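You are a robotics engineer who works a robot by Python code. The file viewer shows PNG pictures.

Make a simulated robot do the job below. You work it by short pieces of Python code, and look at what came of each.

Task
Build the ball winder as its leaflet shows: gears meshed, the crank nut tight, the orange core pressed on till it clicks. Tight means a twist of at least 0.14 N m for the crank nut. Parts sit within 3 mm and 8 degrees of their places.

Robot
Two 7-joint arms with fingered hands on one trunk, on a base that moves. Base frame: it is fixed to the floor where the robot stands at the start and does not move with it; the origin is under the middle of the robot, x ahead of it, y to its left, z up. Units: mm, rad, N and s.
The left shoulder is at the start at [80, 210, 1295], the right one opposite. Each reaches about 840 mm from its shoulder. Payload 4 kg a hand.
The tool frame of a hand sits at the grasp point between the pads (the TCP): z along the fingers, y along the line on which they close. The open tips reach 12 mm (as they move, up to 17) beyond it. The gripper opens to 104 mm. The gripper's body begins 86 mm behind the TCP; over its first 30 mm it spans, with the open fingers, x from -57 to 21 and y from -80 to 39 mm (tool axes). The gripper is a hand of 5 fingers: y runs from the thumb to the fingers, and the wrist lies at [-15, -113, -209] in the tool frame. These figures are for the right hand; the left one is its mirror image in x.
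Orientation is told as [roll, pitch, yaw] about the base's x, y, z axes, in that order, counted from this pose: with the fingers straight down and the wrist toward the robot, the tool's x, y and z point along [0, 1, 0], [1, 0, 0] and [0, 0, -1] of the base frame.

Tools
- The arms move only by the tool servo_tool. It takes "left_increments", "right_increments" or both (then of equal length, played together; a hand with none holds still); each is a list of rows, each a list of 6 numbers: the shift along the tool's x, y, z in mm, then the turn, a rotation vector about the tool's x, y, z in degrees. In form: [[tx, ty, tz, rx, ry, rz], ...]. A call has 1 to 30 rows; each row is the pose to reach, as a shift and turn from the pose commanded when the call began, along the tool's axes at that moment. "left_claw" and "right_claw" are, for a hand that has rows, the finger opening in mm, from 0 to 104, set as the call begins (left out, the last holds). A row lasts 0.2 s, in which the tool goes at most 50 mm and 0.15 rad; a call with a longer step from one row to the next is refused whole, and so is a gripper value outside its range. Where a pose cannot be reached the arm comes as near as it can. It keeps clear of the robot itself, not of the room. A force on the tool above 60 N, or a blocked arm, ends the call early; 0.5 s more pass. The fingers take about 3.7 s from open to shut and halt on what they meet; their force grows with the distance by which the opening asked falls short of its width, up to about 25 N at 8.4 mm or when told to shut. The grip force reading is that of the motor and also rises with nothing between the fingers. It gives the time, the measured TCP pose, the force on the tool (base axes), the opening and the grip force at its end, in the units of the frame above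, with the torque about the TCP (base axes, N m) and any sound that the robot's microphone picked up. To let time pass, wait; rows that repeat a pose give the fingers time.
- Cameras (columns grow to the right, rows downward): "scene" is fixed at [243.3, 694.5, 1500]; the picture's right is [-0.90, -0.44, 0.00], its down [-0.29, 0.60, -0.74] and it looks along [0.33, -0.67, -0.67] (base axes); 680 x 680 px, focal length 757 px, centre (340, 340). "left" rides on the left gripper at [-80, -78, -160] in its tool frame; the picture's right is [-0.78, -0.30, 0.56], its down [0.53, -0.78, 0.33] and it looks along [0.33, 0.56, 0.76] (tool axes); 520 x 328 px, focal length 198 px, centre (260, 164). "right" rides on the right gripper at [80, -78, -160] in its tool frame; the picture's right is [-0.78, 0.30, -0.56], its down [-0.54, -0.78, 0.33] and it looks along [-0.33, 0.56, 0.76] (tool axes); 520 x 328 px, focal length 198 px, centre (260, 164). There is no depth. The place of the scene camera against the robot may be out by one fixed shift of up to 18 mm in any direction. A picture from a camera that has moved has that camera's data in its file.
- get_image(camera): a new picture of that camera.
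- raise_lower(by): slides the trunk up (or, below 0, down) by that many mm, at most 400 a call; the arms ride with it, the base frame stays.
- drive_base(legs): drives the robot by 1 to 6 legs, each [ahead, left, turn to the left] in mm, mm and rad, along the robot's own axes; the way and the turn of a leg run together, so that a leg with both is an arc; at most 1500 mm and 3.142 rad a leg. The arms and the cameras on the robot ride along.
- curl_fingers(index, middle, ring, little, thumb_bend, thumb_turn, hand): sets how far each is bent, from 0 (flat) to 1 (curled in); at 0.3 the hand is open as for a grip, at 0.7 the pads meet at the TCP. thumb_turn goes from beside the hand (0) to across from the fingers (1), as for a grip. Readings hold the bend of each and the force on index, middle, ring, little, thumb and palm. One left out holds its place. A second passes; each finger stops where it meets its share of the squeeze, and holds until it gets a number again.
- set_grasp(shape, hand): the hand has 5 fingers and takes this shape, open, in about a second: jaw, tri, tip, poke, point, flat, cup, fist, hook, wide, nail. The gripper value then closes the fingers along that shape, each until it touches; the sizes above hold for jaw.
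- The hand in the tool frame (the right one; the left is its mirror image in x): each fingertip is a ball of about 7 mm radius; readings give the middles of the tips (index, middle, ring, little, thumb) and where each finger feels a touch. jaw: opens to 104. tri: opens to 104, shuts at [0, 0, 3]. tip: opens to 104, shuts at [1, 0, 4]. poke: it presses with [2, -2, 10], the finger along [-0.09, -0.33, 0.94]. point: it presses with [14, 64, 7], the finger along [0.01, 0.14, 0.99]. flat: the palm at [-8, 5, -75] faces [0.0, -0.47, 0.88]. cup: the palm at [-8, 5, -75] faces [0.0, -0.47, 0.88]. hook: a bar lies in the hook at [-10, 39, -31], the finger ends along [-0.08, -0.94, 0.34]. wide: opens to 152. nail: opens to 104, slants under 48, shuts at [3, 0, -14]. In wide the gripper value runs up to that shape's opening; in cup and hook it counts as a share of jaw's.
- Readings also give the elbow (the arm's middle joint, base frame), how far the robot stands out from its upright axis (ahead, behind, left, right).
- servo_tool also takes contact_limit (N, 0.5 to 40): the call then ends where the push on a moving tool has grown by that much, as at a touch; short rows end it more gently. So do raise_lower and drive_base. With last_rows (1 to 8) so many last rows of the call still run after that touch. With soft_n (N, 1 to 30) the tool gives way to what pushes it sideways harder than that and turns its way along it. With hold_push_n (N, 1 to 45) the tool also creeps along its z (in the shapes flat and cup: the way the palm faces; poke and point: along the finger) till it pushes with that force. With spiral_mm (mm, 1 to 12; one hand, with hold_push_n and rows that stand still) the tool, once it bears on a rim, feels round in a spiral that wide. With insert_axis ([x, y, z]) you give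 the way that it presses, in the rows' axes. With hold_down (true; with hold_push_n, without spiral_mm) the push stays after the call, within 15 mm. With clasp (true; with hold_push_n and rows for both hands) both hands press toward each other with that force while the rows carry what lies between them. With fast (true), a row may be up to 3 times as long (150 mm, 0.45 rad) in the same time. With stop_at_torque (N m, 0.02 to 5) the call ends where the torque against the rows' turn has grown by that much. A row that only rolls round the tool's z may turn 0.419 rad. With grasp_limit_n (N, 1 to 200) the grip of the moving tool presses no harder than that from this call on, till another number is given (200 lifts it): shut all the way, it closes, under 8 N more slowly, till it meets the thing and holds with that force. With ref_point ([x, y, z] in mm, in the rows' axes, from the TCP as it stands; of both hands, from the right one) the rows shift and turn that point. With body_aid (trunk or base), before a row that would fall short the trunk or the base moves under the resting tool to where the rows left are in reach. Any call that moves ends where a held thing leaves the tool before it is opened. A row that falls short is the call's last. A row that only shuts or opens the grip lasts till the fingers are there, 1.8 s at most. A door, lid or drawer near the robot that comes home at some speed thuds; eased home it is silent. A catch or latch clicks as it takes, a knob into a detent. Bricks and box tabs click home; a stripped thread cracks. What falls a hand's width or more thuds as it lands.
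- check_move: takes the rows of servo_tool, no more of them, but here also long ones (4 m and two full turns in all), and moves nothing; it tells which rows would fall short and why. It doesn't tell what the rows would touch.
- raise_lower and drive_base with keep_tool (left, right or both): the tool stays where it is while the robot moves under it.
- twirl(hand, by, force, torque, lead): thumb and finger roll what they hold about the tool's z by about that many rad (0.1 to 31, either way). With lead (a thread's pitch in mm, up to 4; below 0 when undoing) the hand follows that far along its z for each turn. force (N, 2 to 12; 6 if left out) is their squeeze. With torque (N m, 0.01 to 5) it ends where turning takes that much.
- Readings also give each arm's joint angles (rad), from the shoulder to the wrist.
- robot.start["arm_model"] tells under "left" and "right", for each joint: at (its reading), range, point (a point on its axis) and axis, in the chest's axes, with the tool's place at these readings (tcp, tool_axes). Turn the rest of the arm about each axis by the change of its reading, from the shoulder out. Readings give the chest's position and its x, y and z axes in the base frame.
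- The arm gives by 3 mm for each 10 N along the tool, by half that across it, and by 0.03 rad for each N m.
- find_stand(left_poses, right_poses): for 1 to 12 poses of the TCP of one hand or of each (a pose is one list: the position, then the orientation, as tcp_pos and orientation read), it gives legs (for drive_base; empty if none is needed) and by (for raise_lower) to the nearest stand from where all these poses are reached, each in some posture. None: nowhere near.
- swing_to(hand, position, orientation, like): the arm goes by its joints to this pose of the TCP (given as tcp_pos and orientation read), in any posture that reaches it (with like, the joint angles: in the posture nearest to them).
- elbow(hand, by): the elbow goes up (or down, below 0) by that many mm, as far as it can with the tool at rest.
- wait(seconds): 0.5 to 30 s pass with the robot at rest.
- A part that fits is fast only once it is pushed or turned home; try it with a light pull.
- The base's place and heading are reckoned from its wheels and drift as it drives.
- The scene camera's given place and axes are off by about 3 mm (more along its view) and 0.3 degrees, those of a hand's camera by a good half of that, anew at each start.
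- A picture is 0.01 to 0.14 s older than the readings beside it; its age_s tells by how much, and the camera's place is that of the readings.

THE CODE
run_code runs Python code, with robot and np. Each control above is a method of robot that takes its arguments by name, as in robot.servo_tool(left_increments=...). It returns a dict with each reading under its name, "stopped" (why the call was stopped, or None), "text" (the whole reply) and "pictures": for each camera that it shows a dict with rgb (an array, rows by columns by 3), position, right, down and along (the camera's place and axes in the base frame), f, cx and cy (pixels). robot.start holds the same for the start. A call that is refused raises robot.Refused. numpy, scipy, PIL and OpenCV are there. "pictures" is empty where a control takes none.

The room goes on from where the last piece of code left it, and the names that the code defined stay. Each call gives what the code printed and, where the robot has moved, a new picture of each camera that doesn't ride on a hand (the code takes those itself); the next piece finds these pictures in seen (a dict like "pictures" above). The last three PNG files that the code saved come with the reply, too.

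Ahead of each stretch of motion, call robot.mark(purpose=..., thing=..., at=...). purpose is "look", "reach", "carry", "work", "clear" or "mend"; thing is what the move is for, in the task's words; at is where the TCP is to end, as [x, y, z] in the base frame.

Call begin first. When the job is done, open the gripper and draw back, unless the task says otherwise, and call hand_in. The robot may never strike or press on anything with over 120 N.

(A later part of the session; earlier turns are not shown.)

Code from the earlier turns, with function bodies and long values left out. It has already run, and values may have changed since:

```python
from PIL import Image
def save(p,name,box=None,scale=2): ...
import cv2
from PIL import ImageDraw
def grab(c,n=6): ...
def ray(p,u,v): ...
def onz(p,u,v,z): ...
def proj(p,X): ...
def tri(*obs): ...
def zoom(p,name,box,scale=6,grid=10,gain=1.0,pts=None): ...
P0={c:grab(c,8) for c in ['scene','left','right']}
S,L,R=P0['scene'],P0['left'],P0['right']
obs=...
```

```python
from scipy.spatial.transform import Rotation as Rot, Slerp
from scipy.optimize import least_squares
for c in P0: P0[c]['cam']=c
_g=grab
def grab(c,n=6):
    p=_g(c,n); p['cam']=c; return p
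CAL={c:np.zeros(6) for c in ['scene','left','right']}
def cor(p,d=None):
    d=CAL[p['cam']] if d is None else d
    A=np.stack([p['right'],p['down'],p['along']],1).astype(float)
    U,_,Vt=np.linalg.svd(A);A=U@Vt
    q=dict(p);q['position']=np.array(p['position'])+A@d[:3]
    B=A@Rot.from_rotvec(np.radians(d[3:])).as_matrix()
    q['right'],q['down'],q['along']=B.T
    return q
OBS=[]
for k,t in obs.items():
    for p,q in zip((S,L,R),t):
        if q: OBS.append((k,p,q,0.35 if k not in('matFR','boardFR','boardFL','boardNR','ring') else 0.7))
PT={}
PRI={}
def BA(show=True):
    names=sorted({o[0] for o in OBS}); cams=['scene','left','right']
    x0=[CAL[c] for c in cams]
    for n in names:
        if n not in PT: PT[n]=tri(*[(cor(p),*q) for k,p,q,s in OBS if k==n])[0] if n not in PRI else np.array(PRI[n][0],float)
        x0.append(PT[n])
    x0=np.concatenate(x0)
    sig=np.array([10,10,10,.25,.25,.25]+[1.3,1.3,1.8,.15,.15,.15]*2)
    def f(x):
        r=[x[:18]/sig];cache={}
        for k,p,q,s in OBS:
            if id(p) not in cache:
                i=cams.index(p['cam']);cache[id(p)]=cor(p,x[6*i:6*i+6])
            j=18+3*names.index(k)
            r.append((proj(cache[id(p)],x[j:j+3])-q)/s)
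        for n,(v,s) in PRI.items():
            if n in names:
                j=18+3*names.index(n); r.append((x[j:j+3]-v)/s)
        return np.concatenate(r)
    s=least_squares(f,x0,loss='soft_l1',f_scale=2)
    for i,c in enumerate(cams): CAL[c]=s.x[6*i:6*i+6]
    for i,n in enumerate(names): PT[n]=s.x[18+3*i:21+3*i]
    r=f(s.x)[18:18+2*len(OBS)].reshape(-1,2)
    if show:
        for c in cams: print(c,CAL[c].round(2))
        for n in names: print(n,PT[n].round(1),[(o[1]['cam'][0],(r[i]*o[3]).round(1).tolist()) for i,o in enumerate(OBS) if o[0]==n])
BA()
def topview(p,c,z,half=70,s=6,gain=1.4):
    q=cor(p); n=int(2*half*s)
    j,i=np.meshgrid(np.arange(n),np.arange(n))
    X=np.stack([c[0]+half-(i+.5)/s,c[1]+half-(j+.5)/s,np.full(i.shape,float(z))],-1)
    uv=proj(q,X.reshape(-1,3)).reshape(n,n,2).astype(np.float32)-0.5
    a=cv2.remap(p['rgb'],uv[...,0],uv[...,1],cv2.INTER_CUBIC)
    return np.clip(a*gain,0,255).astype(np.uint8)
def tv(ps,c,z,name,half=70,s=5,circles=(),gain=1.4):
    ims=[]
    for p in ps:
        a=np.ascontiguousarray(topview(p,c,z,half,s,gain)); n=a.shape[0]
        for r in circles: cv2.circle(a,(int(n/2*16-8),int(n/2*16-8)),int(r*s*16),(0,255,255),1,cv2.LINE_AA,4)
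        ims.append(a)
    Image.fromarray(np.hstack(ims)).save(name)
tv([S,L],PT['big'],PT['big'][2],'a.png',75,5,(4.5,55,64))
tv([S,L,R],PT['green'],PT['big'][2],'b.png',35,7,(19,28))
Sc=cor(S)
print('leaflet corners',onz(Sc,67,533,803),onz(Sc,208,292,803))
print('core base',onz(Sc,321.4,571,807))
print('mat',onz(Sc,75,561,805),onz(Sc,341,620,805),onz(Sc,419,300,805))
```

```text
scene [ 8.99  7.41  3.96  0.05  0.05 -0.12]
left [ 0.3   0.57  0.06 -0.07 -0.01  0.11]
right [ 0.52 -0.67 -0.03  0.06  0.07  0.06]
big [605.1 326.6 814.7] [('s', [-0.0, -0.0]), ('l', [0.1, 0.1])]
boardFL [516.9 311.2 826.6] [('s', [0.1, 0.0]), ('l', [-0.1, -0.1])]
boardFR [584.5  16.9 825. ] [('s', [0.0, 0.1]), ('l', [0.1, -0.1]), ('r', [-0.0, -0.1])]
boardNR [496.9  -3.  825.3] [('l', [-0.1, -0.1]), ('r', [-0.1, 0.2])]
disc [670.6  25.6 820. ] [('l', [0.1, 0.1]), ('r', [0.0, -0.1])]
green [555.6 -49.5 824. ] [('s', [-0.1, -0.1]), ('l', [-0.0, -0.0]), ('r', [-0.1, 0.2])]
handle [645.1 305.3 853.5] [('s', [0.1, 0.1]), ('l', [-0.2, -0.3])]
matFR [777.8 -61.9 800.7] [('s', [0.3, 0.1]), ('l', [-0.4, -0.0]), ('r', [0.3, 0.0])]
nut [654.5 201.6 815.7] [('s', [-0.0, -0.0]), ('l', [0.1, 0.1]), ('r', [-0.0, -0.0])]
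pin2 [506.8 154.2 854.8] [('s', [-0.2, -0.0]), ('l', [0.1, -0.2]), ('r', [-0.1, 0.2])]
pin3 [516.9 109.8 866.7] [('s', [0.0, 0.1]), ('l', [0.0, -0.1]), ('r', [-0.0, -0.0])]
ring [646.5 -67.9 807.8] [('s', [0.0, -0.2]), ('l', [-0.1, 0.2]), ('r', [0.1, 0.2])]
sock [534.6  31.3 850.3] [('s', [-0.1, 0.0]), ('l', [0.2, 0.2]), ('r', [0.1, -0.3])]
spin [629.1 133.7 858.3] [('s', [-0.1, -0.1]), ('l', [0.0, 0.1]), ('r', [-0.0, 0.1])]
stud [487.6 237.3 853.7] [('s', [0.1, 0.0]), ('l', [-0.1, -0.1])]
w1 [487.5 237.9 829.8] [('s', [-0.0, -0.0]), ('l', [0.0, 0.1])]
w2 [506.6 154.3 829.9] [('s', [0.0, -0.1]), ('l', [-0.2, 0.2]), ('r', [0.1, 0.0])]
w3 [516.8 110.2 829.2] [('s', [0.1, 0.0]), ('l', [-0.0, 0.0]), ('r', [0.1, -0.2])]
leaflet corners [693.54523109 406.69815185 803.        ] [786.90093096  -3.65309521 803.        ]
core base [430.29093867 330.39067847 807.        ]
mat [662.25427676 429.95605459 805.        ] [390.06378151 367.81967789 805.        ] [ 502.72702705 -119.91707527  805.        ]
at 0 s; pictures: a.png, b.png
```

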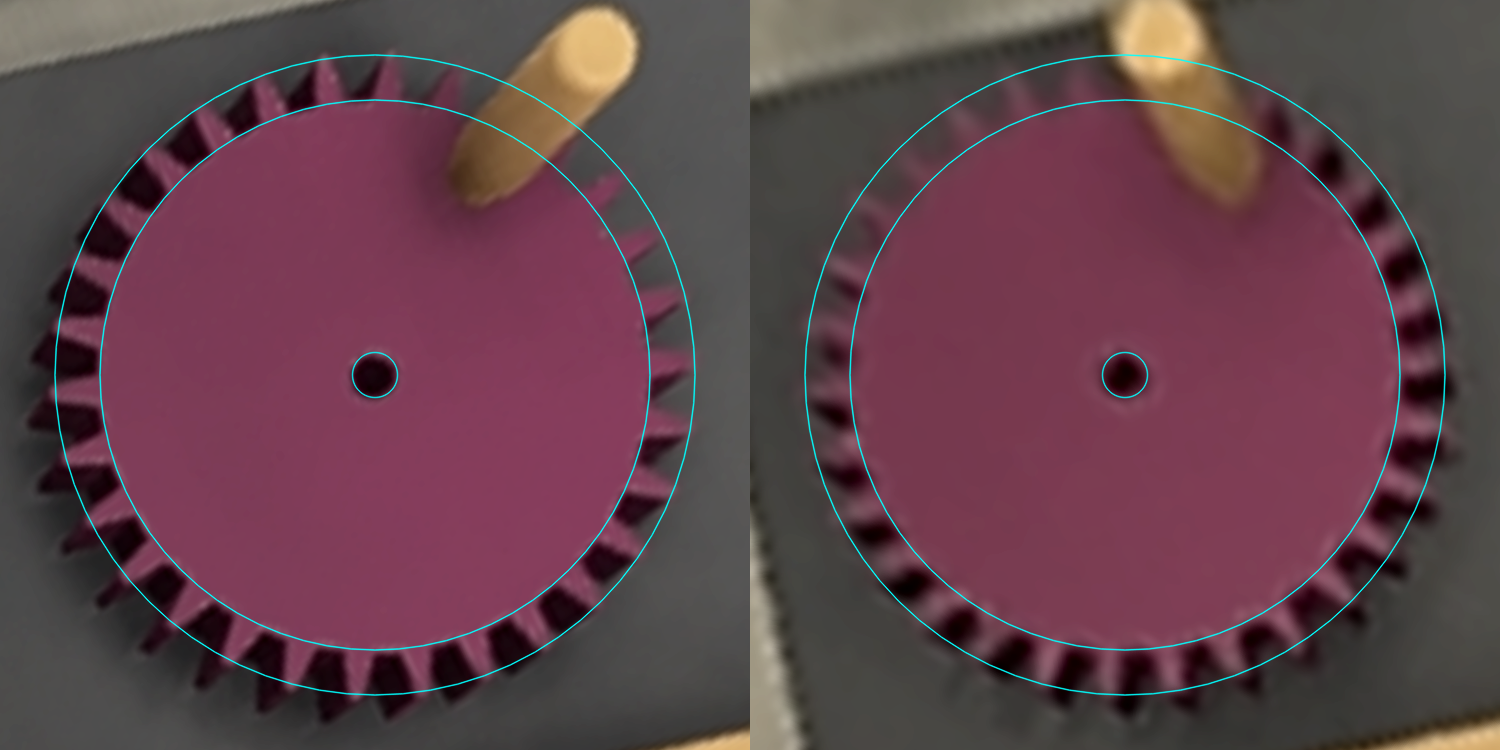

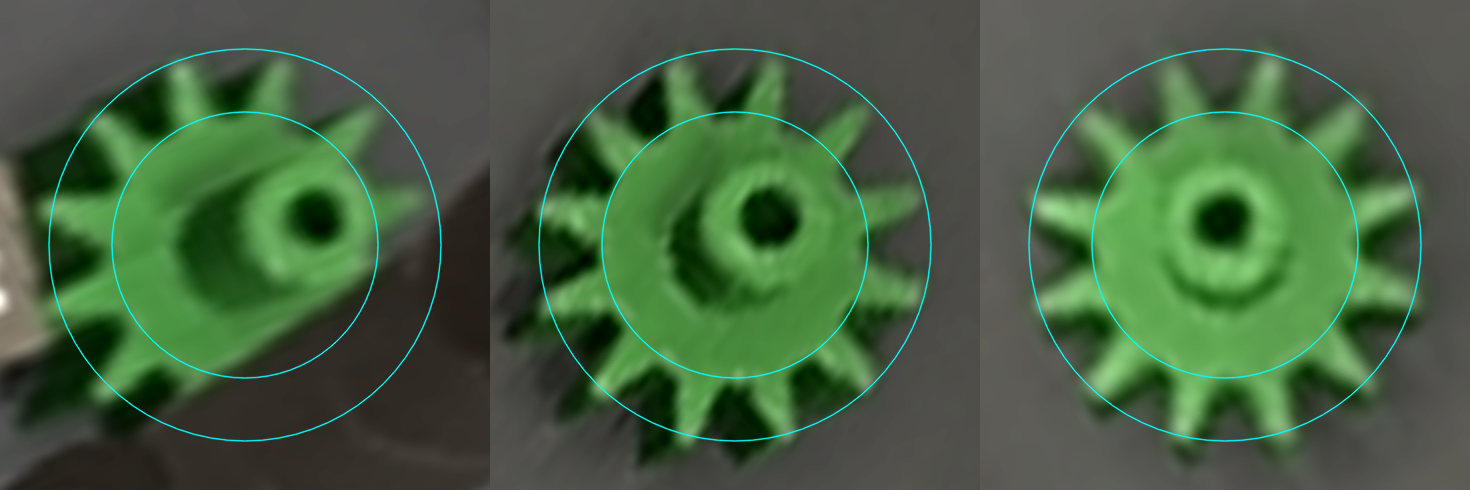

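```python
R0=np.array([[0,1,0],[1,0,0],[0,0,-1.]]).T
def Rof(o): return Rot.from_euler('xyz',o).as_matrix()@R0
def oof(Rm): return Rot.from_matrix(Rm@R0.T).as_euler('xyz')
def RZ(a): return Rot.from_euler('z',a,degrees=True).as_matrix()
def Ry(yaw,pitch=0,roll=0): return Rof(np.radians([roll,pitch,yaw]))
ST=dict(robot.start)
def upd(r):
    ST.update({k:v for k,v in r.items() if k!='pictures'}); return r
def pose(h): return np.array(ST[h+'_tcp_pos'],float),Rof(ST[h+'_orientation'])
def tips(h):
    p,Rm=pose(h); return p+np.array(ST[h+'_fingertips'])@Rm.T
def show(r,h):
    skip=('text','pictures','chest position','chest axes','stands out','robot x, y, heading','trunk travel left (down, up)')
    o='right' if h=='left' else 'left'
    print({k:v for k,v in r.items() if k not in skip and not k.startswith(o)})
def rel(h,poses):
    p0,Ra=pose(h)
    return [[*(Ra.T@(np.array(p)-p0)).tolist(),*np.degrees(Rot.from_matrix(Ra.T@Rm).as_rotvec()).tolist()] for p,Rm in poses]
def path(h,wps,v=34,w=0.125,blend=35,n=None,start=None):
    p0,Ra=pose(h) if start is None else start
    Ps=[p0]+[np.array(q[0],float) for q in wps]; Rs=[Ra]
    for q in wps: Rs.append(Rs[-1] if q[1] is None else q[1])
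    cost=[max(np.linalg.norm(Ps[i+1]-Ps[i])/v,Rot.from_matrix(Rs[i].T@Rs[i+1]).magnitude()/w,1e-3) for i in range(len(wps))]
    T=np.r_[0,np.cumsum(cost)]; sl=Slerp(T,Rot.from_matrix(np.array(Rs))); Ps=np.array(Ps)
    lin=lambda t:np.array([np.interp(t,T,Ps[:,k]) for k in range(3)])
    def at(t):
        for i in range(1,len(T)-1):
            b=min(blend/v,cost[i-1]/2,cost[i]/2)
            if abs(t-T[i])<b:
                s=(t-T[i]+b)/(2*b)
                ra,rb=sl(T[i]-b+s*b),sl(T[i]+s*b)
                return (1-s)**2*lin(T[i]-b)+2*s*(1-s)*Ps[i]+s*s*lin(T[i]+b),(ra*Rot.from_rotvec((ra.inv()*rb).as_rotvec()*s)).as_matrix()
        return lin(t),sl(min(t,T[-1])).as_matrix()
    N=n or min(30,int(np.ceil(T[-1]))+2)
    sp=np.minimum(1,np.minimum(np.arange(1,N+1),np.arange(N,0,-1))/3.); ts=np.cumsum(sp)/sp.sum()*T[-1]
    return [at(t) for t in ts]
def go(h,wps,claw=None,v=34,w=0.125,blend=35,n=None,quiet=False,**kw):
    a={h+'_increments':rel(h,path(h,wps,v,w,blend,n))}
    if claw is not None: a[h+'_claw']=claw
    r=upd(robot.servo_tool(**a,**kw))
    if not quiet: show(r,h)
    return r
def still(h,n,claw=None,**kw):
    a={h+'_increments':[[0]*6]*n}
    if claw is not None: a[h+'_claw']=claw
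    r=upd(robot.servo_tool(**a,**kw)); show(r,h); return r
def chk(h,poses):
    r=robot.check_move(**{h+'_increments':rel(h,poses)}); print(r['text'])
chk('left',[([605,327,880],Ry(35)),([605,327,808],Ry(35)),([600,320,900],Ry(35)),([550,260,900],Ry(-35)),([488,238,890],Ry(-105)),([488,238,835],Ry(-105))])
chk('right',[([556,-50,900],Ry(12)),([556,-50,820],Ry(12)),([556,-50,900],Ry(12)),([507,154,900],Ry(12)),([507,154,845],Ry(12))])
```

```text
every row is in reach
left fingertips at the last pose, as now bent (base frame): [[466.0, 182.0, 834.0], [482.0, 177.0, 833.0], [498.0, 172.0, 837.0], [514.0, 171.0, 856.0], [502.0, 294.0, 835.0]]
every row is in reach
right fingertips at the last pose, as now bent (base frame): [[562.0, 172.0, 842.0], [566.0, 155.0, 841.0], [570.0, 139.0, 845.0], [571.0, 123.0, 864.0], [449.0, 141.0, 843.0]]
at 0 s; pictures: scene
```

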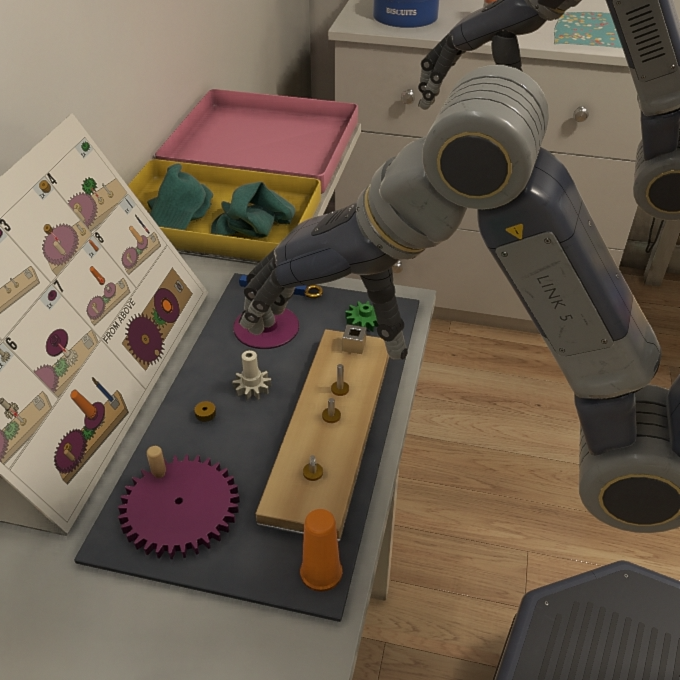

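```python
robot.mark(purpose='reach',thing='crank gear',at=[609,323,806])
r=upd(robot.set_grasp(shape='wide',hand='left')); show(r,'left')
r=go('left',[([609,323,895],Ry(46.6))],claw=142)
L1=grab('left');S1=grab('scene')
zoom(L1,'l.png',(120,60,520,328),3.5,20,1.3)
```

```text
{'stopped': None, 't': 0.9, 'left_tcp_pos': [457.9, 250.3, 1062.8], 'left_orientation': [0.001, 0.002, 0.001], 'left_force': [0.3, -0.5, 0.4], 'left_moment': [-0.01, 0.03, -0.02], 'left_width': 149.8, 'left_grasp_force': 0.1, 'left_shape': 'wide', 'left_bend': [0.15, 0.17, 0.16, 0.06, 0.0, 1.0], 'left_finger forces': [0.0, 0.1, 0.0, 0.0, 0.1, 0.0], 'left_fingertips': [[-6.1, 81.2, -12.8], [11.7, 81.7, -12.3], [27.9, 78.9, -12.5], [44.8, 73.0, -32.9], [-0.4, -82.6, -14.0]], 'left_joint angles': [0.215, 0.45, -0.01, 2.084, 0.134, -1.897, -0.119], 'left_elbow': [189.0, 235.0, 1016.9]}
{'stopped': None, 't': 3.7, 'left_tcp_pos': [608.0, 321.8, 896.6], 'left_orientation': [0.002, -0.001, 0.81], 'left_force': [0.6, 0.1, -0.5], 'left_moment': [-0.01, -0.04, -0.01], 'left_width': 142.7, 'left_grasp_force': 0.0, 'left_shape': 'wide', 'left_bend': [0.18, 0.19, 0.17, 0.05, 0.0, 1.0], 'left_finger forces': [0.0, 0.1, 0.0, 0.1, 0.1, 0.1], 'left_fingertips': [[-6.4, 76.6, -9.8], [11.5, 77.2, -8.3], [28.1, 79.1, -11.7], [44.9, 73.8, -32.7], [-0.4, -78.5, -9.9]], 'left_joint angles': [0.091, 0.574, 0.0, 1.183, -0.431, -1.267, 0.747], 'left_elbow': [223.5, 224.3, 1030.9], "left joints allow a turn about the tool's z of": [2.094, -1.222]}
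at 4 s; pictures: scene, l.png
```

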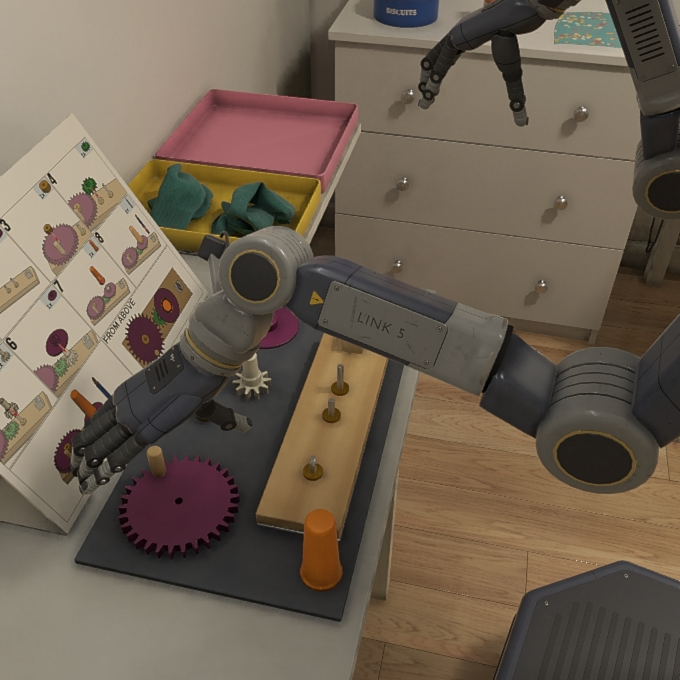

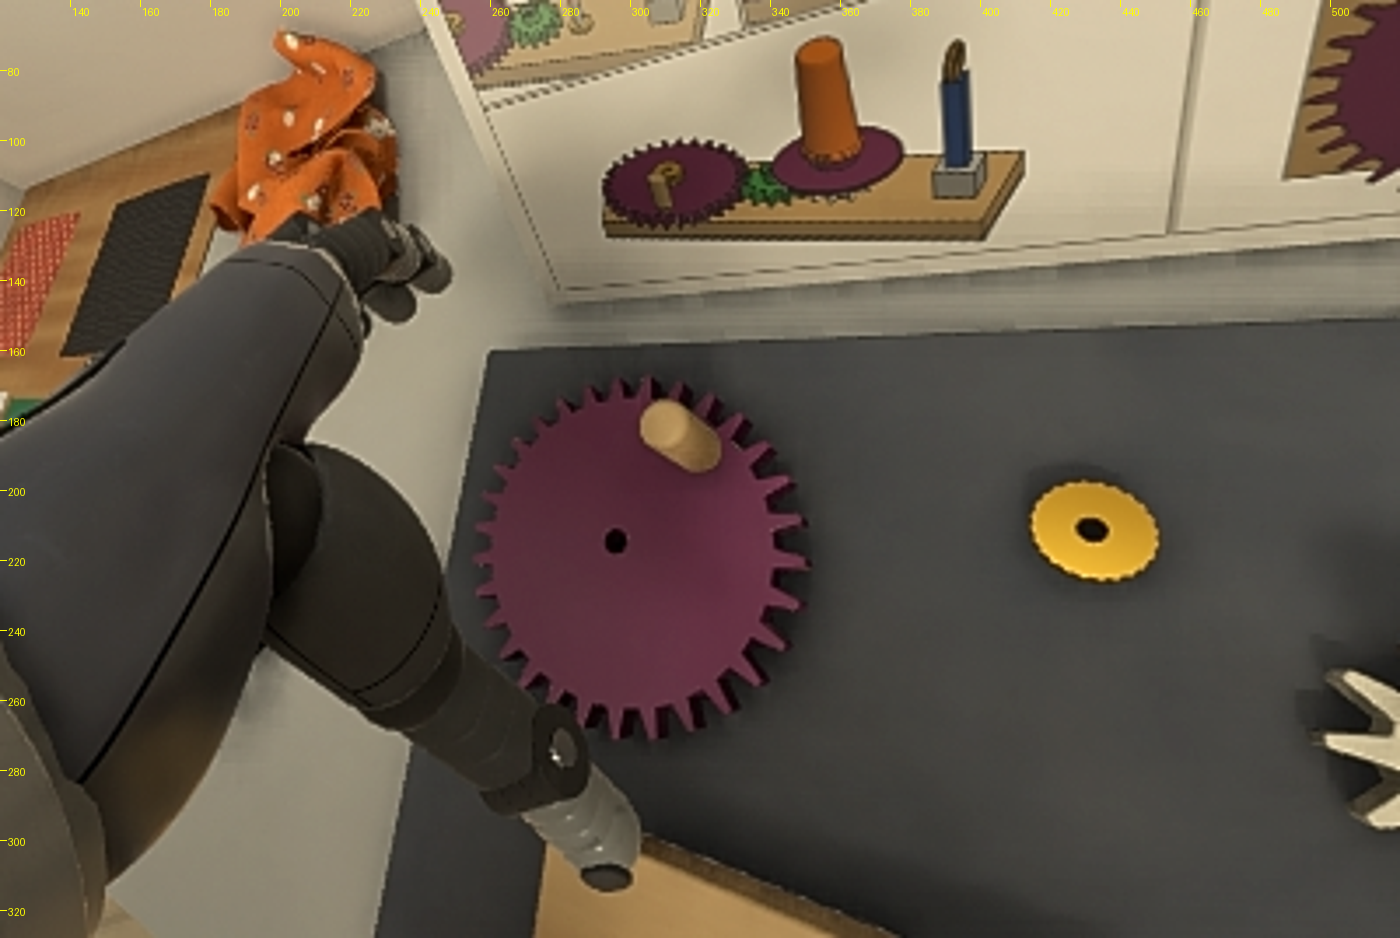

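```python
r=robot.get_image(camera='left'); print(r.keys()); print(r['text'][:300]); print(r['pictures']['left']['position'],L1['position'])
def dark(p,uv,rad=6,ch=None,it=3):
    a=p['rgb'].astype(float); g=a.sum(2) if ch is None else a[...,ch]
    u,v=uv
    for _ in range(it):
        vv,uu=np.mgrid[0:g.shape[0],0:g.shape[1]]+0.5
        d=np.hypot(uu-u,vv-v); m=d<rad
        bg=np.median(g[(d>=rad-1.2)&m]); lo=g[m].min()
        w=np.clip(((bg-g[m])/(bg-lo)-0.25)/0.5,0,1)
        u,v=(w*uu[m]).sum()/w.sum(),(w*vv[m]).sum()/w.sum()
    return np.array([u,v])
def toolray(h,p,u,v):
    o,d=ray(cor(p),u,v); t,Rm=pose(h); return Rm.T@(o-t),Rm.T@d
o,d=toolray('left',L1,281,273); print('IP',o+d*(-9-o[0])/d[0])
b=dark(L1,(296,214.5),7); n_=dark(L1,(432,211.3),9); print(b,n_,proj(cor(L1),[PT['big'],PT['nut'],PT['handle']]))
OBS+= [('big',L1,b,.3),('nut',L1,n_,.4),('handle',L1,(120+665/3.5,60+424/3.5),.5)]
BA()
zoom(S1,'s.png',(50,380,300,580),5,20,1.5,pts=proj(cor(S1),tips('left')))
zoom(L1,'l.png',(180,100,360,328),4,20,1.5,pts=proj(cor(L1),tips('left')))
```

```text
dict_keys(['stopped', 'text', 'taken', 'pictures'])
taken
[ 611.3  209.6 1056.1] [ 611.3  209.6 1056.1]
IP [ -9.         -66.76621431 -30.35665173]
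[295.98395139 214.71834424] [432.1057016  211.43064735] [[294.68015353 212.50385269]
 [427.80317566 208.26779735]
 [308.33487198 179.47931828]]
scene [ 8.35  5.27 10.69  0.11  0.09 -0.04]
left [ 0.55 -1.    1.19  0.09  0.1   0.09]
right [ 0.72 -1.57  0.58  0.07  0.14  0.13]
big [605.8 323.  817.6] [('s', [0.0, -0.0]), ('l', [0.1, 0.0]), ('l', [-0.0, -0.0])]
boardFL [518.2 308.  829.6] [('s', [0.1, 0.0]), ('l', [-0.1, -0.1])]
boardFR [584.7  16.  828.3] [('s', [-0.0, 0.1]), ('l', [0.1, -0.1]), ('r', [-0.0, -0.1])]
boardNR [497.8  -3.6 828.4] [('l', [-0.1, -0.1]), ('r', [-0.1, 0.1])]
disc [670.2  24.5 823.5] [('l', [0.1, 0.1]), ('r', [0.0, -0.1])]
green [556.  -49.8 827.3] [('s', [-0.1, -0.1]), ('l', [-0.0, 0.0]), ('r', [-0.1, 0.2])]
handle [645.5 301.9 856.3] [('s', [0.0, 0.1]), ('l', [-0.1, -0.4]), ('l', [-0.0, 0.2])]
matFR [776.5 -62.5 804.5] [('s', [0.3, 0.0]), ('l', [-0.4, 0.0]), ('r', [0.3, 0.0])]
nut [654.3 199.1 819.2] [('s', [0.1, -0.1]), ('l', [0.1, 0.0]), ('r', [0.1, 0.1]), ('l', [-0.2, -0.1])]
pin2 [507.8 152.4 857.8] [('s', [-0.2, 0.0]), ('l', [0.1, -0.2]), ('r', [-0.1, 0.1])]
pin3 [517.8 108.3 869.6] [('s', [0.0, 0.1]), ('l', [0.1, -0.1]), ('r', [-0.0, -0.1])]
ring [646.1 -68.2 811.4] [('s', [0.0, -0.2]), ('l', [-0.1, 0.2]), ('r', [0.1, 0.2])]
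sock [535.2  30.4 853.3] [('s', [-0.1, 0.1]), ('l', [0.3, 0.1]), ('r', [0.0, -0.3])]
spin [629.1 131.9 861.5] [('s', [-0.1, -0.1]), ('l', [0.0, 0.1]), ('r', [-0.0, 0.1])]
stud [488.9 234.9 856.7] [('s', [0.0, 0.0]), ('l', [-0.0, -0.1])]
w1 [488.9 235.4 832.9] [('s', [-0.0, -0.0]), ('l', [0.0, 0.1])]
w2 [507.6 152.5 833.1] [('s', [0.1, -0.1]), ('l', [-0.1, 0.2]), ('r', [0.1, -0.0])]
w3 [517.7 108.7 832.5] [('s', [0.1, 0.1]), ('l', [-0.0, 0.0]), ('r', [0.1, -0.2])]
at 4 s; pictures: s.png, l.png
```

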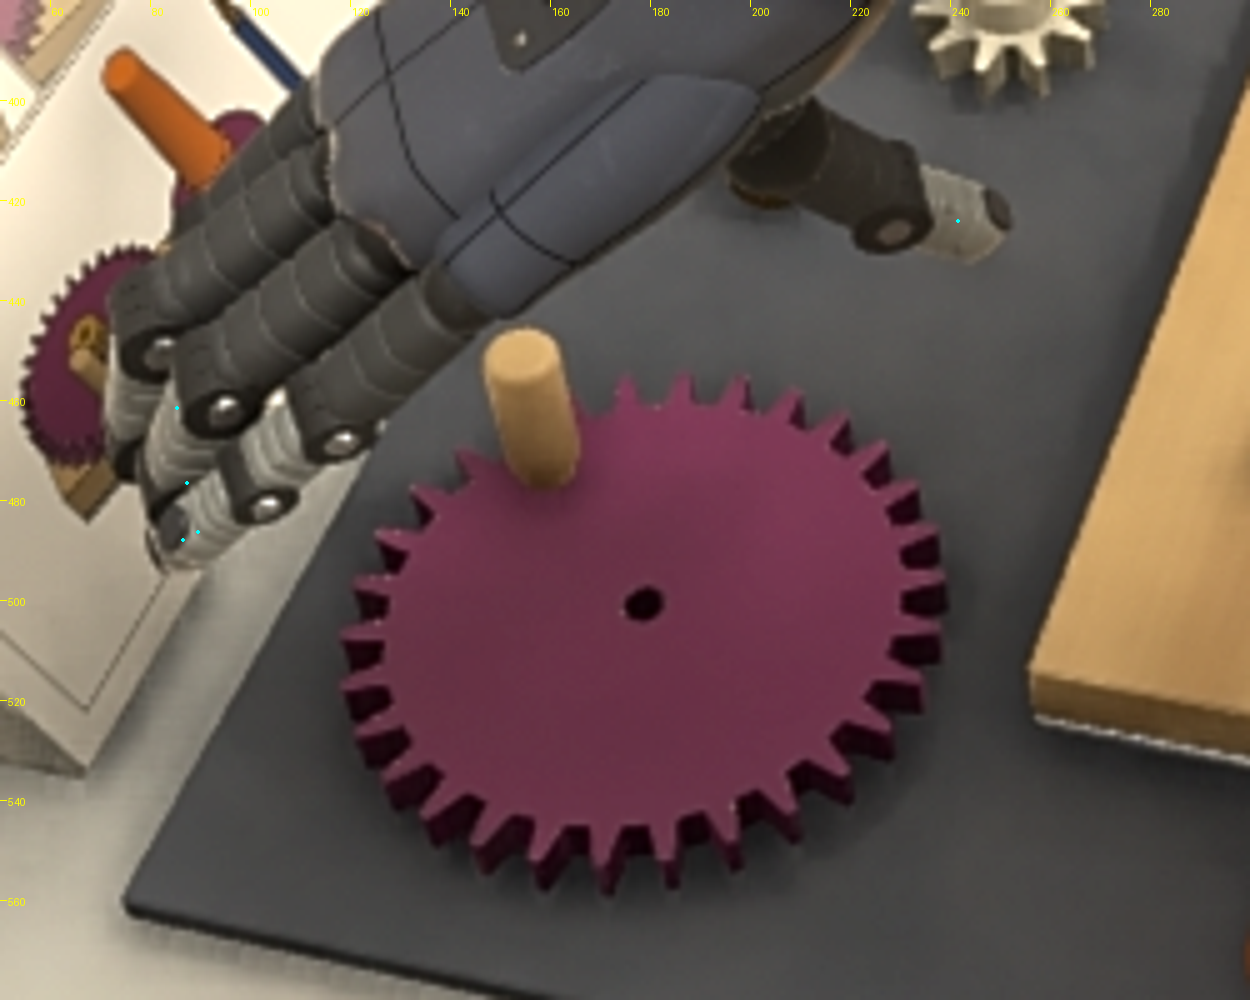

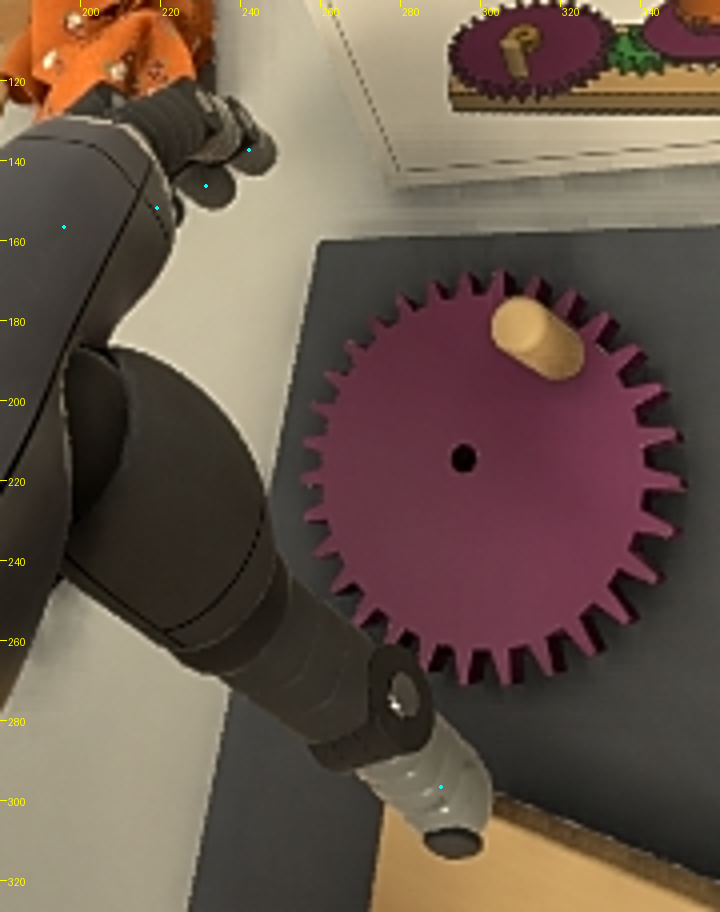

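```python
PD={}
CON=[]
def BA(show=True,only=None):
    names=sorted({o[0] for o in OBS}); cams=['scene','left','right']
    pid=[]
    for o in OBS:
        if o[1]['cam']!='scene' and id(o[1]) not in pid: pid.append(id(o[1]))
    x0=[CAL[c] for c in cams]
    for n in names:
        if n not in PT: PT[n]=tri(*[(cor(p),*q) for k,p,q,s in OBS if k==n])[0] if n not in PRI else np.array(PRI[n][0],float)
        x0.append(PT[n])
    k0=18+3*len(names)
    x0=np.concatenate(x0+[PD.get(i,np.zeros(6)) for i in pid])
    sig=np.array([10,10,10,.25,.25,.25]+[1.3,1.3,1.8,.15,.15,.15]*2)
    ps=np.tile([.35,.35,.35,.06,.06,.06],len(pid))
    def f(x):
        r=[x[:18]/sig];cache={}
        X={n:x[18+3*i:21+3*i] for i,n in enumerate(names)}
        for k,p,q,s in OBS:
            if id(p) not in cache:
                i=cams.index(p['cam']);d=x[6*i:6*i+6]
                if i: j=k0+6*pid.index(id(p)); d=d+x[j:j+6]
                cache[id(p)]=cor(p,d)
            r.append((proj(cache[id(p)],X[k])-q)/s)
        for n,(v,s) in PRI.items():
            if n in names: r.append((X[n]-v)/s)
        for c in CON: r.append(np.atleast_1d(c(X)))
        r.append(x[k0:]/ps)
        return np.concatenate(r)
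    s=least_squares(f,x0,loss='soft_l1',f_scale=2)
    for i,c in enumerate(cams): CAL[c]=s.x[6*i:6*i+6]
    for i,n in enumerate(names): PT[n]=s.x[18+3*i:21+3*i]
    for i,n in enumerate(pid): PD[n]=s.x[k0+6*i:k0+6*i+6]
    r=f(s.x)[18:18+2*len(OBS)].reshape(-1,2)
    if show:
        print('cost',s.cost)
        for c in cams: print(c,CAL[c].round(2))
        for n in names:
            if only is None or n in only: print(n,PT[n].round(1),[(o[1]['cam'][0],(r[i]*o[3]).round(1).tolist()) for i,o in enumerate(OBS) if o[0]==n])
CON+=[lambda X:(X['w1'][2]-X['w2'][2])/.2,lambda X:(X['w3'][2]-X['w2'][2])/.2,
 lambda X:(X['w1'][:2]-X['stud'][:2])/.2,lambda X:(X['w2'][:2]-X['pin2'][:2])/.2,lambda X:(X['w3'][:2]-X['pin3'][:2])/.2]
BA(only=['big','nut','stud','w1','pin2','pin3'])
Rg=Ry(46.6); t=PT['big']-Rg@np.array([5.5,-0.3,0]); print(t)
r=go('left',[([t[0],t[1],824],Rg)],claw=138)
L2=grab('left')
zoom(L2,'l.png',(180,100,400,328),4,20,1.5)
b=dark(L2,proj(cor(L2),PT['big']),8); print(b,proj(cor(L2),PT['big']))
OBS.append(('big',L2,b,.3)); BA(only=['big']); print(tips('left')-PT['big'])
```

```text
cost 8.515112834517204
scene [ 8.57  5.84  9.87  0.13  0.1  -0.06]
left [ 0.49 -0.71  0.81  0.06  0.07  0.07]
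right [ 0.52 -1.19  0.31  0.06  0.14  0.09]
big [605.3 323.2 817.5] [('s', [0.0, -0.0]), ('l', [0.1, 0.1]), ('l', [-0.0, -0.0])]
nut [654.  199.1 818.9] [('s', [0.1, -0.1]), ('l', [0.1, 0.0]), ('r', [0.1, 0.0]), ('l', [-0.1, -0.1])]
pin2 [507.3 152.4 857.6] [('s', [-0.1, 0.0]), ('l', [0.1, -0.2]), ('r', [-0.2, 0.2])]
pin3 [517.3 108.4 869.6] [('s', [0.0, 0.1]), ('l', [0.0, -0.0]), ('r', [-0.2, -0.1])]
stud [488.4 235.2 856.7] [('s', [-0.0, 0.1]), ('l', [-0.2, -0.0])]
w1 [488.4 235.2 832.5] [('s', [0.0, -0.1]), ('l', [0.2, 0.0])]
[609.47293276 319.646176   817.46699817]
{'stopped': None, 't': 5.1, 'left_tcp_pos': [608.7, 319.3, 824.0], 'left_orientation': [-0.005, 0.004, 0.82], 'left_force': [-0.4, -0.2, -0.7], 'left_moment': [-0.02, 0.01, -0.01], 'left_width': 137.8, 'left_grasp_force': 0.0, 'left_shape': 'wide', 'left_bend': [0.2, 0.2, 0.18, 0.09, 0.0, 1.0], 'left_finger forces': [0.1, 0.0, 0.1, 0.1, 0.0, 0.2], 'left_fingertips': [[-6.1, 76.2, -7.7], [11.2, 76.4, -7.1], [26.6, 76.4, -11.0], [44.3, 72.7, -32.6], [0.2, -77.4, -8.6]], 'left_joint angles': [0.087, 0.548, -0.002, 0.981, -0.469, -1.07, 0.867], 'left_elbow': [219.3, 222.5, 1029.5], "left joints allow a turn about the tool's z of": [1.92, -0.873]}
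[263.41432958 205.54319345] [262.17539522 205.134842  ]
cost 9.798328307673327
scene [ 8.26  6.3   8.99  0.15  0.12 -0.1 ]
left [ 0.52 -1.02  0.84  0.05  0.12  0.07]
right [ 0.74 -0.92  0.52  0.04  0.18  0.08]
big [605.6 323.  816.2] [('s', [0.1, 0.0]), ('l', [0.1, 0.1]), ('l', [0.2, -0.0]), ('l', [-0.2, -0.1])]
[[ 59.50716957  47.90486907  15.22522977]
 [ 46.99526805  59.84932206  14.53794313]
 [ 35.7319381   70.3798811   18.36086411]
 [ 20.2463585   79.8864184   39.88672235]
 [-49.88825085 -60.09468213  16.70811007]]
at 5 s; pictures: scene, l.png
```

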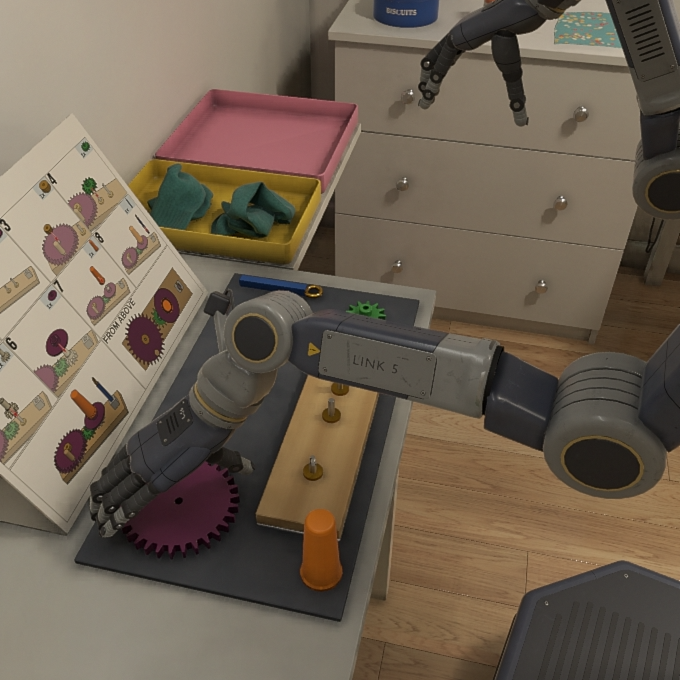

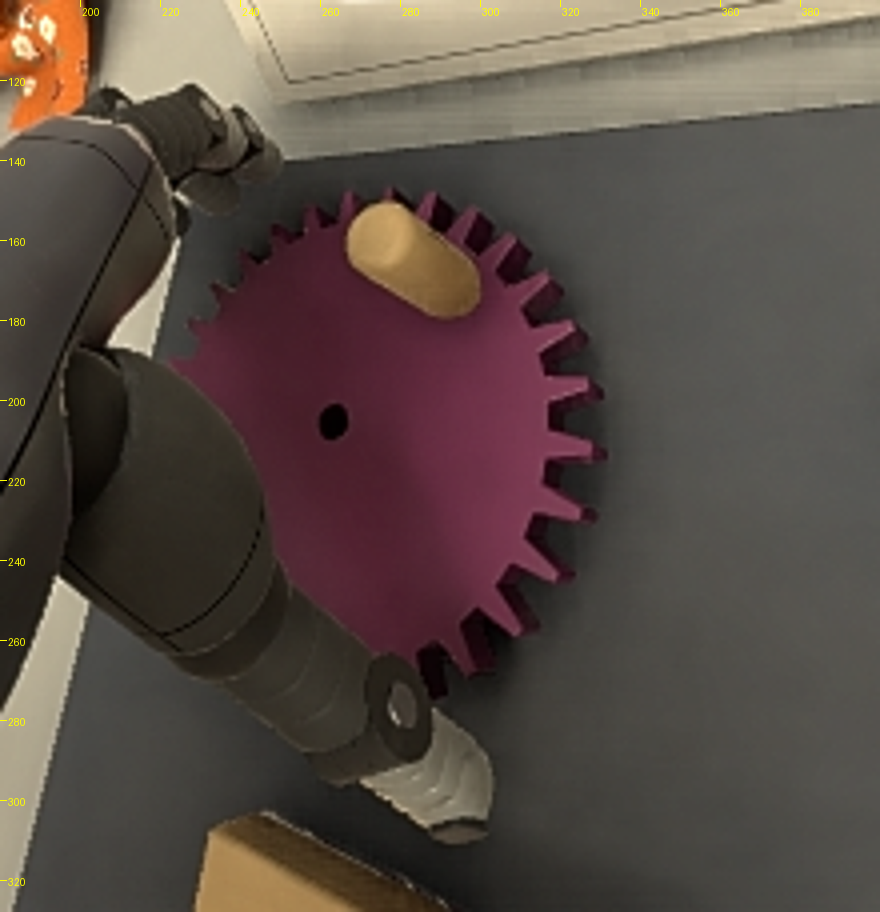

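```python
t=PT['big']-Rg@np.array([5.5,-0.3,0])
r=go('left',[([t[0],t[1],803],Rg)],v=3,contact_limit=2.5)
print(tips('left').round(1))
L3=grab('left');S3=grab('scene')
zoom(L3,'l.png',(180,100,400,328),4,20,1.5)
zoom(S3,'s.png',(70,420,280,580),5,20,1.5)
```

```text
{'stopped': "stopped in row 10 (left hand): the force on the tool changed by as much as was asked; the commanded pose now lies on the row's line, as far along as the tool got", 't': 7.5, 'left_tcp_pos': [609.0, 319.3, 808.1], 'left_orientation': [-0.001, -0.005, 0.816], 'left_force': [-0.1, -0.4, -0.1], 'left_moment': [0.02, -0.06, 0.03], 'left_width': 138.3, 'left_grasp_force': 0.1, 'left_shape': 'wide', 'left_bend': [0.2, 0.2, 0.18, 0.09, 0.0, 1.0], 'left_finger forces': [0.0, 0.7, 0.0, 0.0, 0.0, 0.0], 'left_fingertips': [[-6.1, 76.2, -7.7], [11.2, 76.4, -7.1], [26.6, 76.4, -11.0], [44.3, 72.7, -32.6], [0.2, -77.4, -8.6]], 'left_touch': [None, [8.7, 79.7, 0.8], None, None, None], 'left_joint angles': [0.086, 0.548, -0.007, 0.92, -0.494, -1.012, 0.904], 'left_elbow': [219.3, 222.5, 1029.5], "left joints allow a turn about the tool's z of": [1.745, -0.873], 'stopped in row 10 (left hand)': "the force on the tool changed by as much as was asked; the commanded pose now lies on the row's line, as far along as the tool got"}
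[[665.6 370.6 816.2]
 [653.2 382.6 815.6]
 [641.9 393.1 819.5]
 [626.4 402.5 841. ]
 [555.8 263.  816.3]]
at 8 s; pictures: scene, l.png, s.png
```

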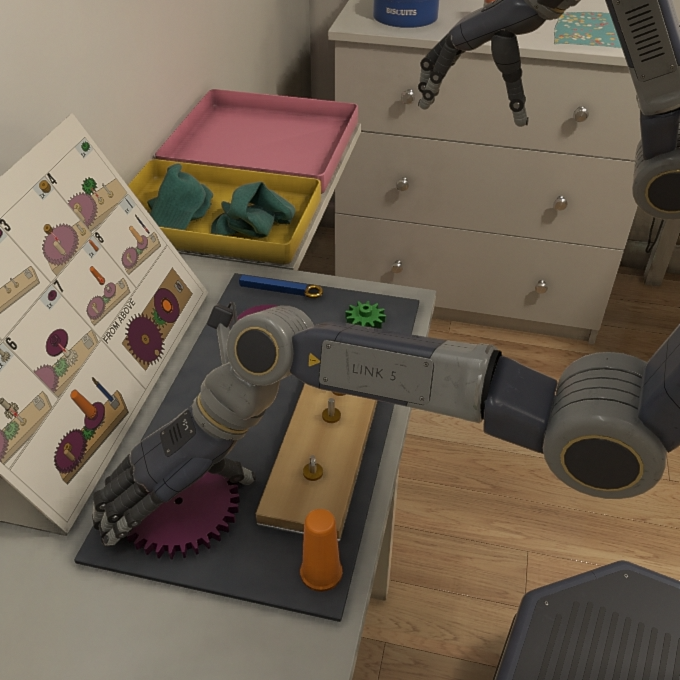

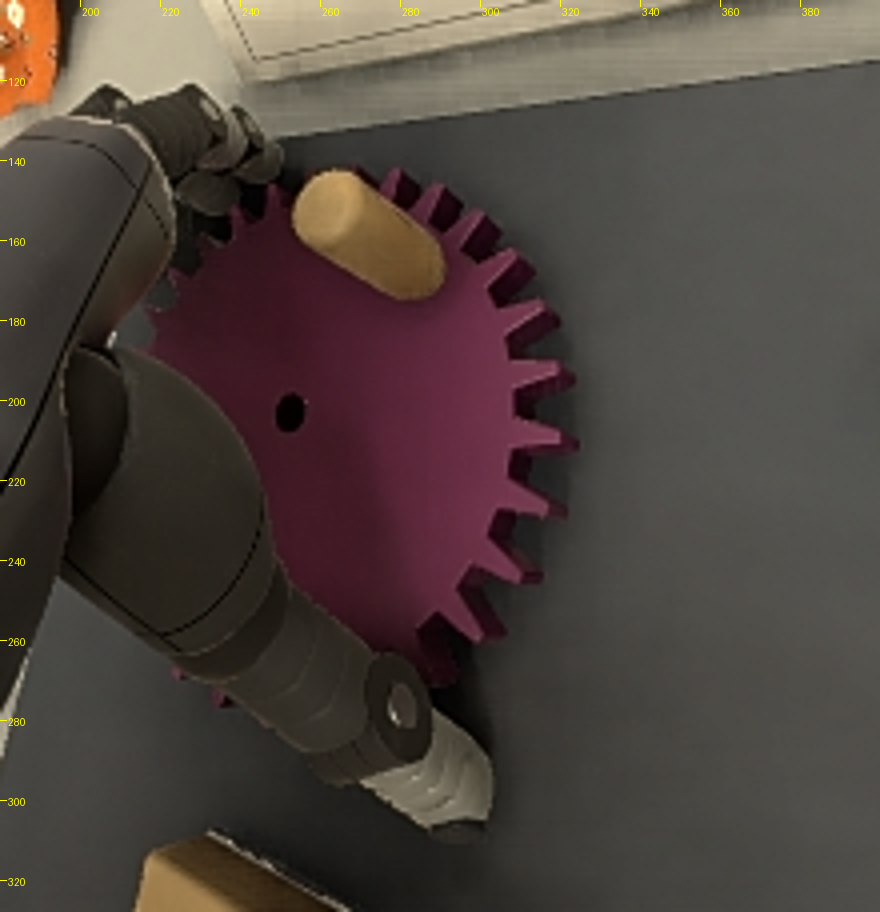

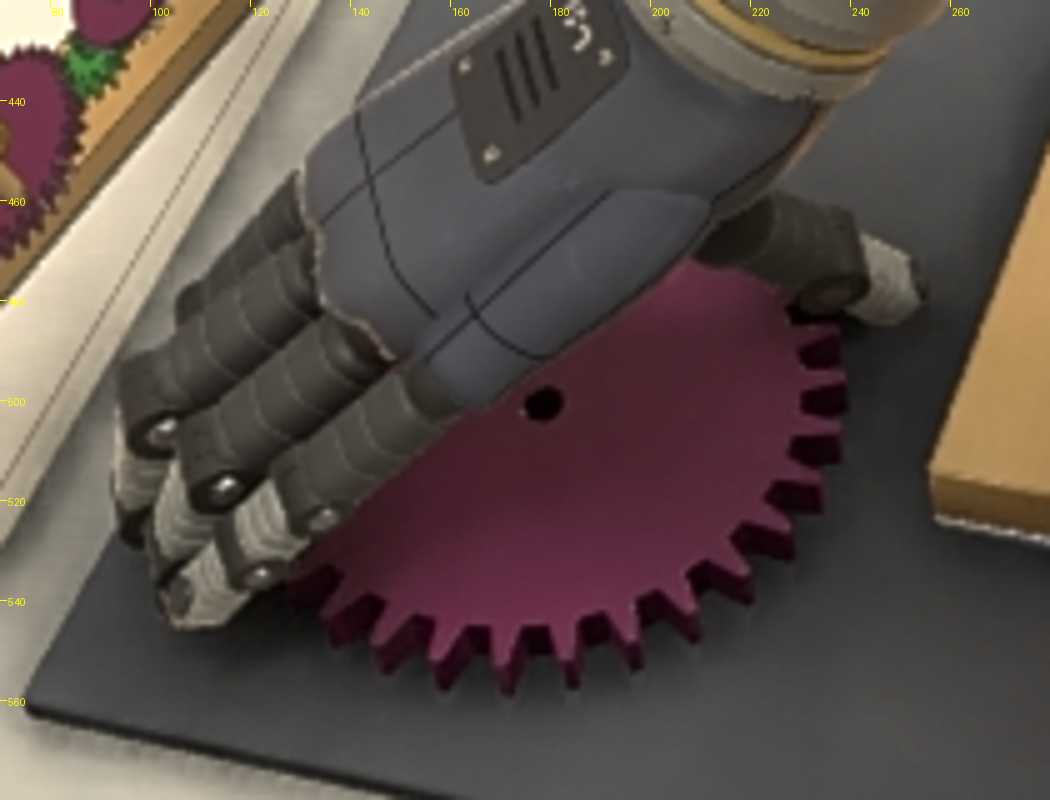

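```python
OBS.append(('big',L3,dark(L3,proj(cor(L3),PT['big']),7),.3))
r=upd(robot.servo_tool(left_increments=[[0,0,-2.5,0,0,0],[0,0,-4.3,0,0,0]]+[[0,0,-4.3,0,0,0]]*5,left_claw=105,grasp_limit_n=12)); show(r,'left')
print(tips('left').round(1))
L4=grab('left');S4=grab('scene')
zoom(L4,'l.png',(180,100,400,328),4,20,1.5)
zoom(S4,'s.png',(70,420,280,580),5,20,1.5)
```

```text
{'stopped': None, 't': 9.4, 'left_tcp_pos': [610.1, 320.5, 816.5], 'left_orientation': [-0.003, -0.009, 0.814], 'left_force': [-0.4, 1.6, 6.6], 'left_mean force': [-0.32, 1.03, 3.83], 'left_moment': [0.12, -0.14, 0.03], 'left_width': 111.1, 'left_grasp_force': 12.5, 'left_shape': 'wide', 'left_bend': [0.27, 0.26, 0.27, 0.35, 0.38, 0.97], 'left_finger forces': [11.4, 6.1, 1.4, 0.0, 24.3, 0.1], 'left_fingertips': [[-4.7, 61.4, 1.7], [10.0, 66.9, 1.1], [26.9, 63.6, -2.2], [42.9, 52.1, -16.1], [-0.7, -65.4, -1.6]], 'left_touch': [[-5.4, 59.7, -1.1], [12.2, 64.6, 3.4], [26.2, 59.2, -2.5], None, [-1.4, -62.5, -2.1]], 'left_joint angles': [0.087, 0.546, -0.007, 0.944, -0.494, -1.026, 0.895], 'left_elbow': [217.2, 219.8, 1028.6], "left joints allow a turn about the tool's z of": [1.745, -0.873]}
[[655.7 361.9 815.4]
 [648.8 376.  816. ]
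 [634.2 385.2 819.2]
 [614.5 387.8 832.9]
 [565.7 272.5 817.5]]
at 9 s; pictures: scene, l.png, s.png
```

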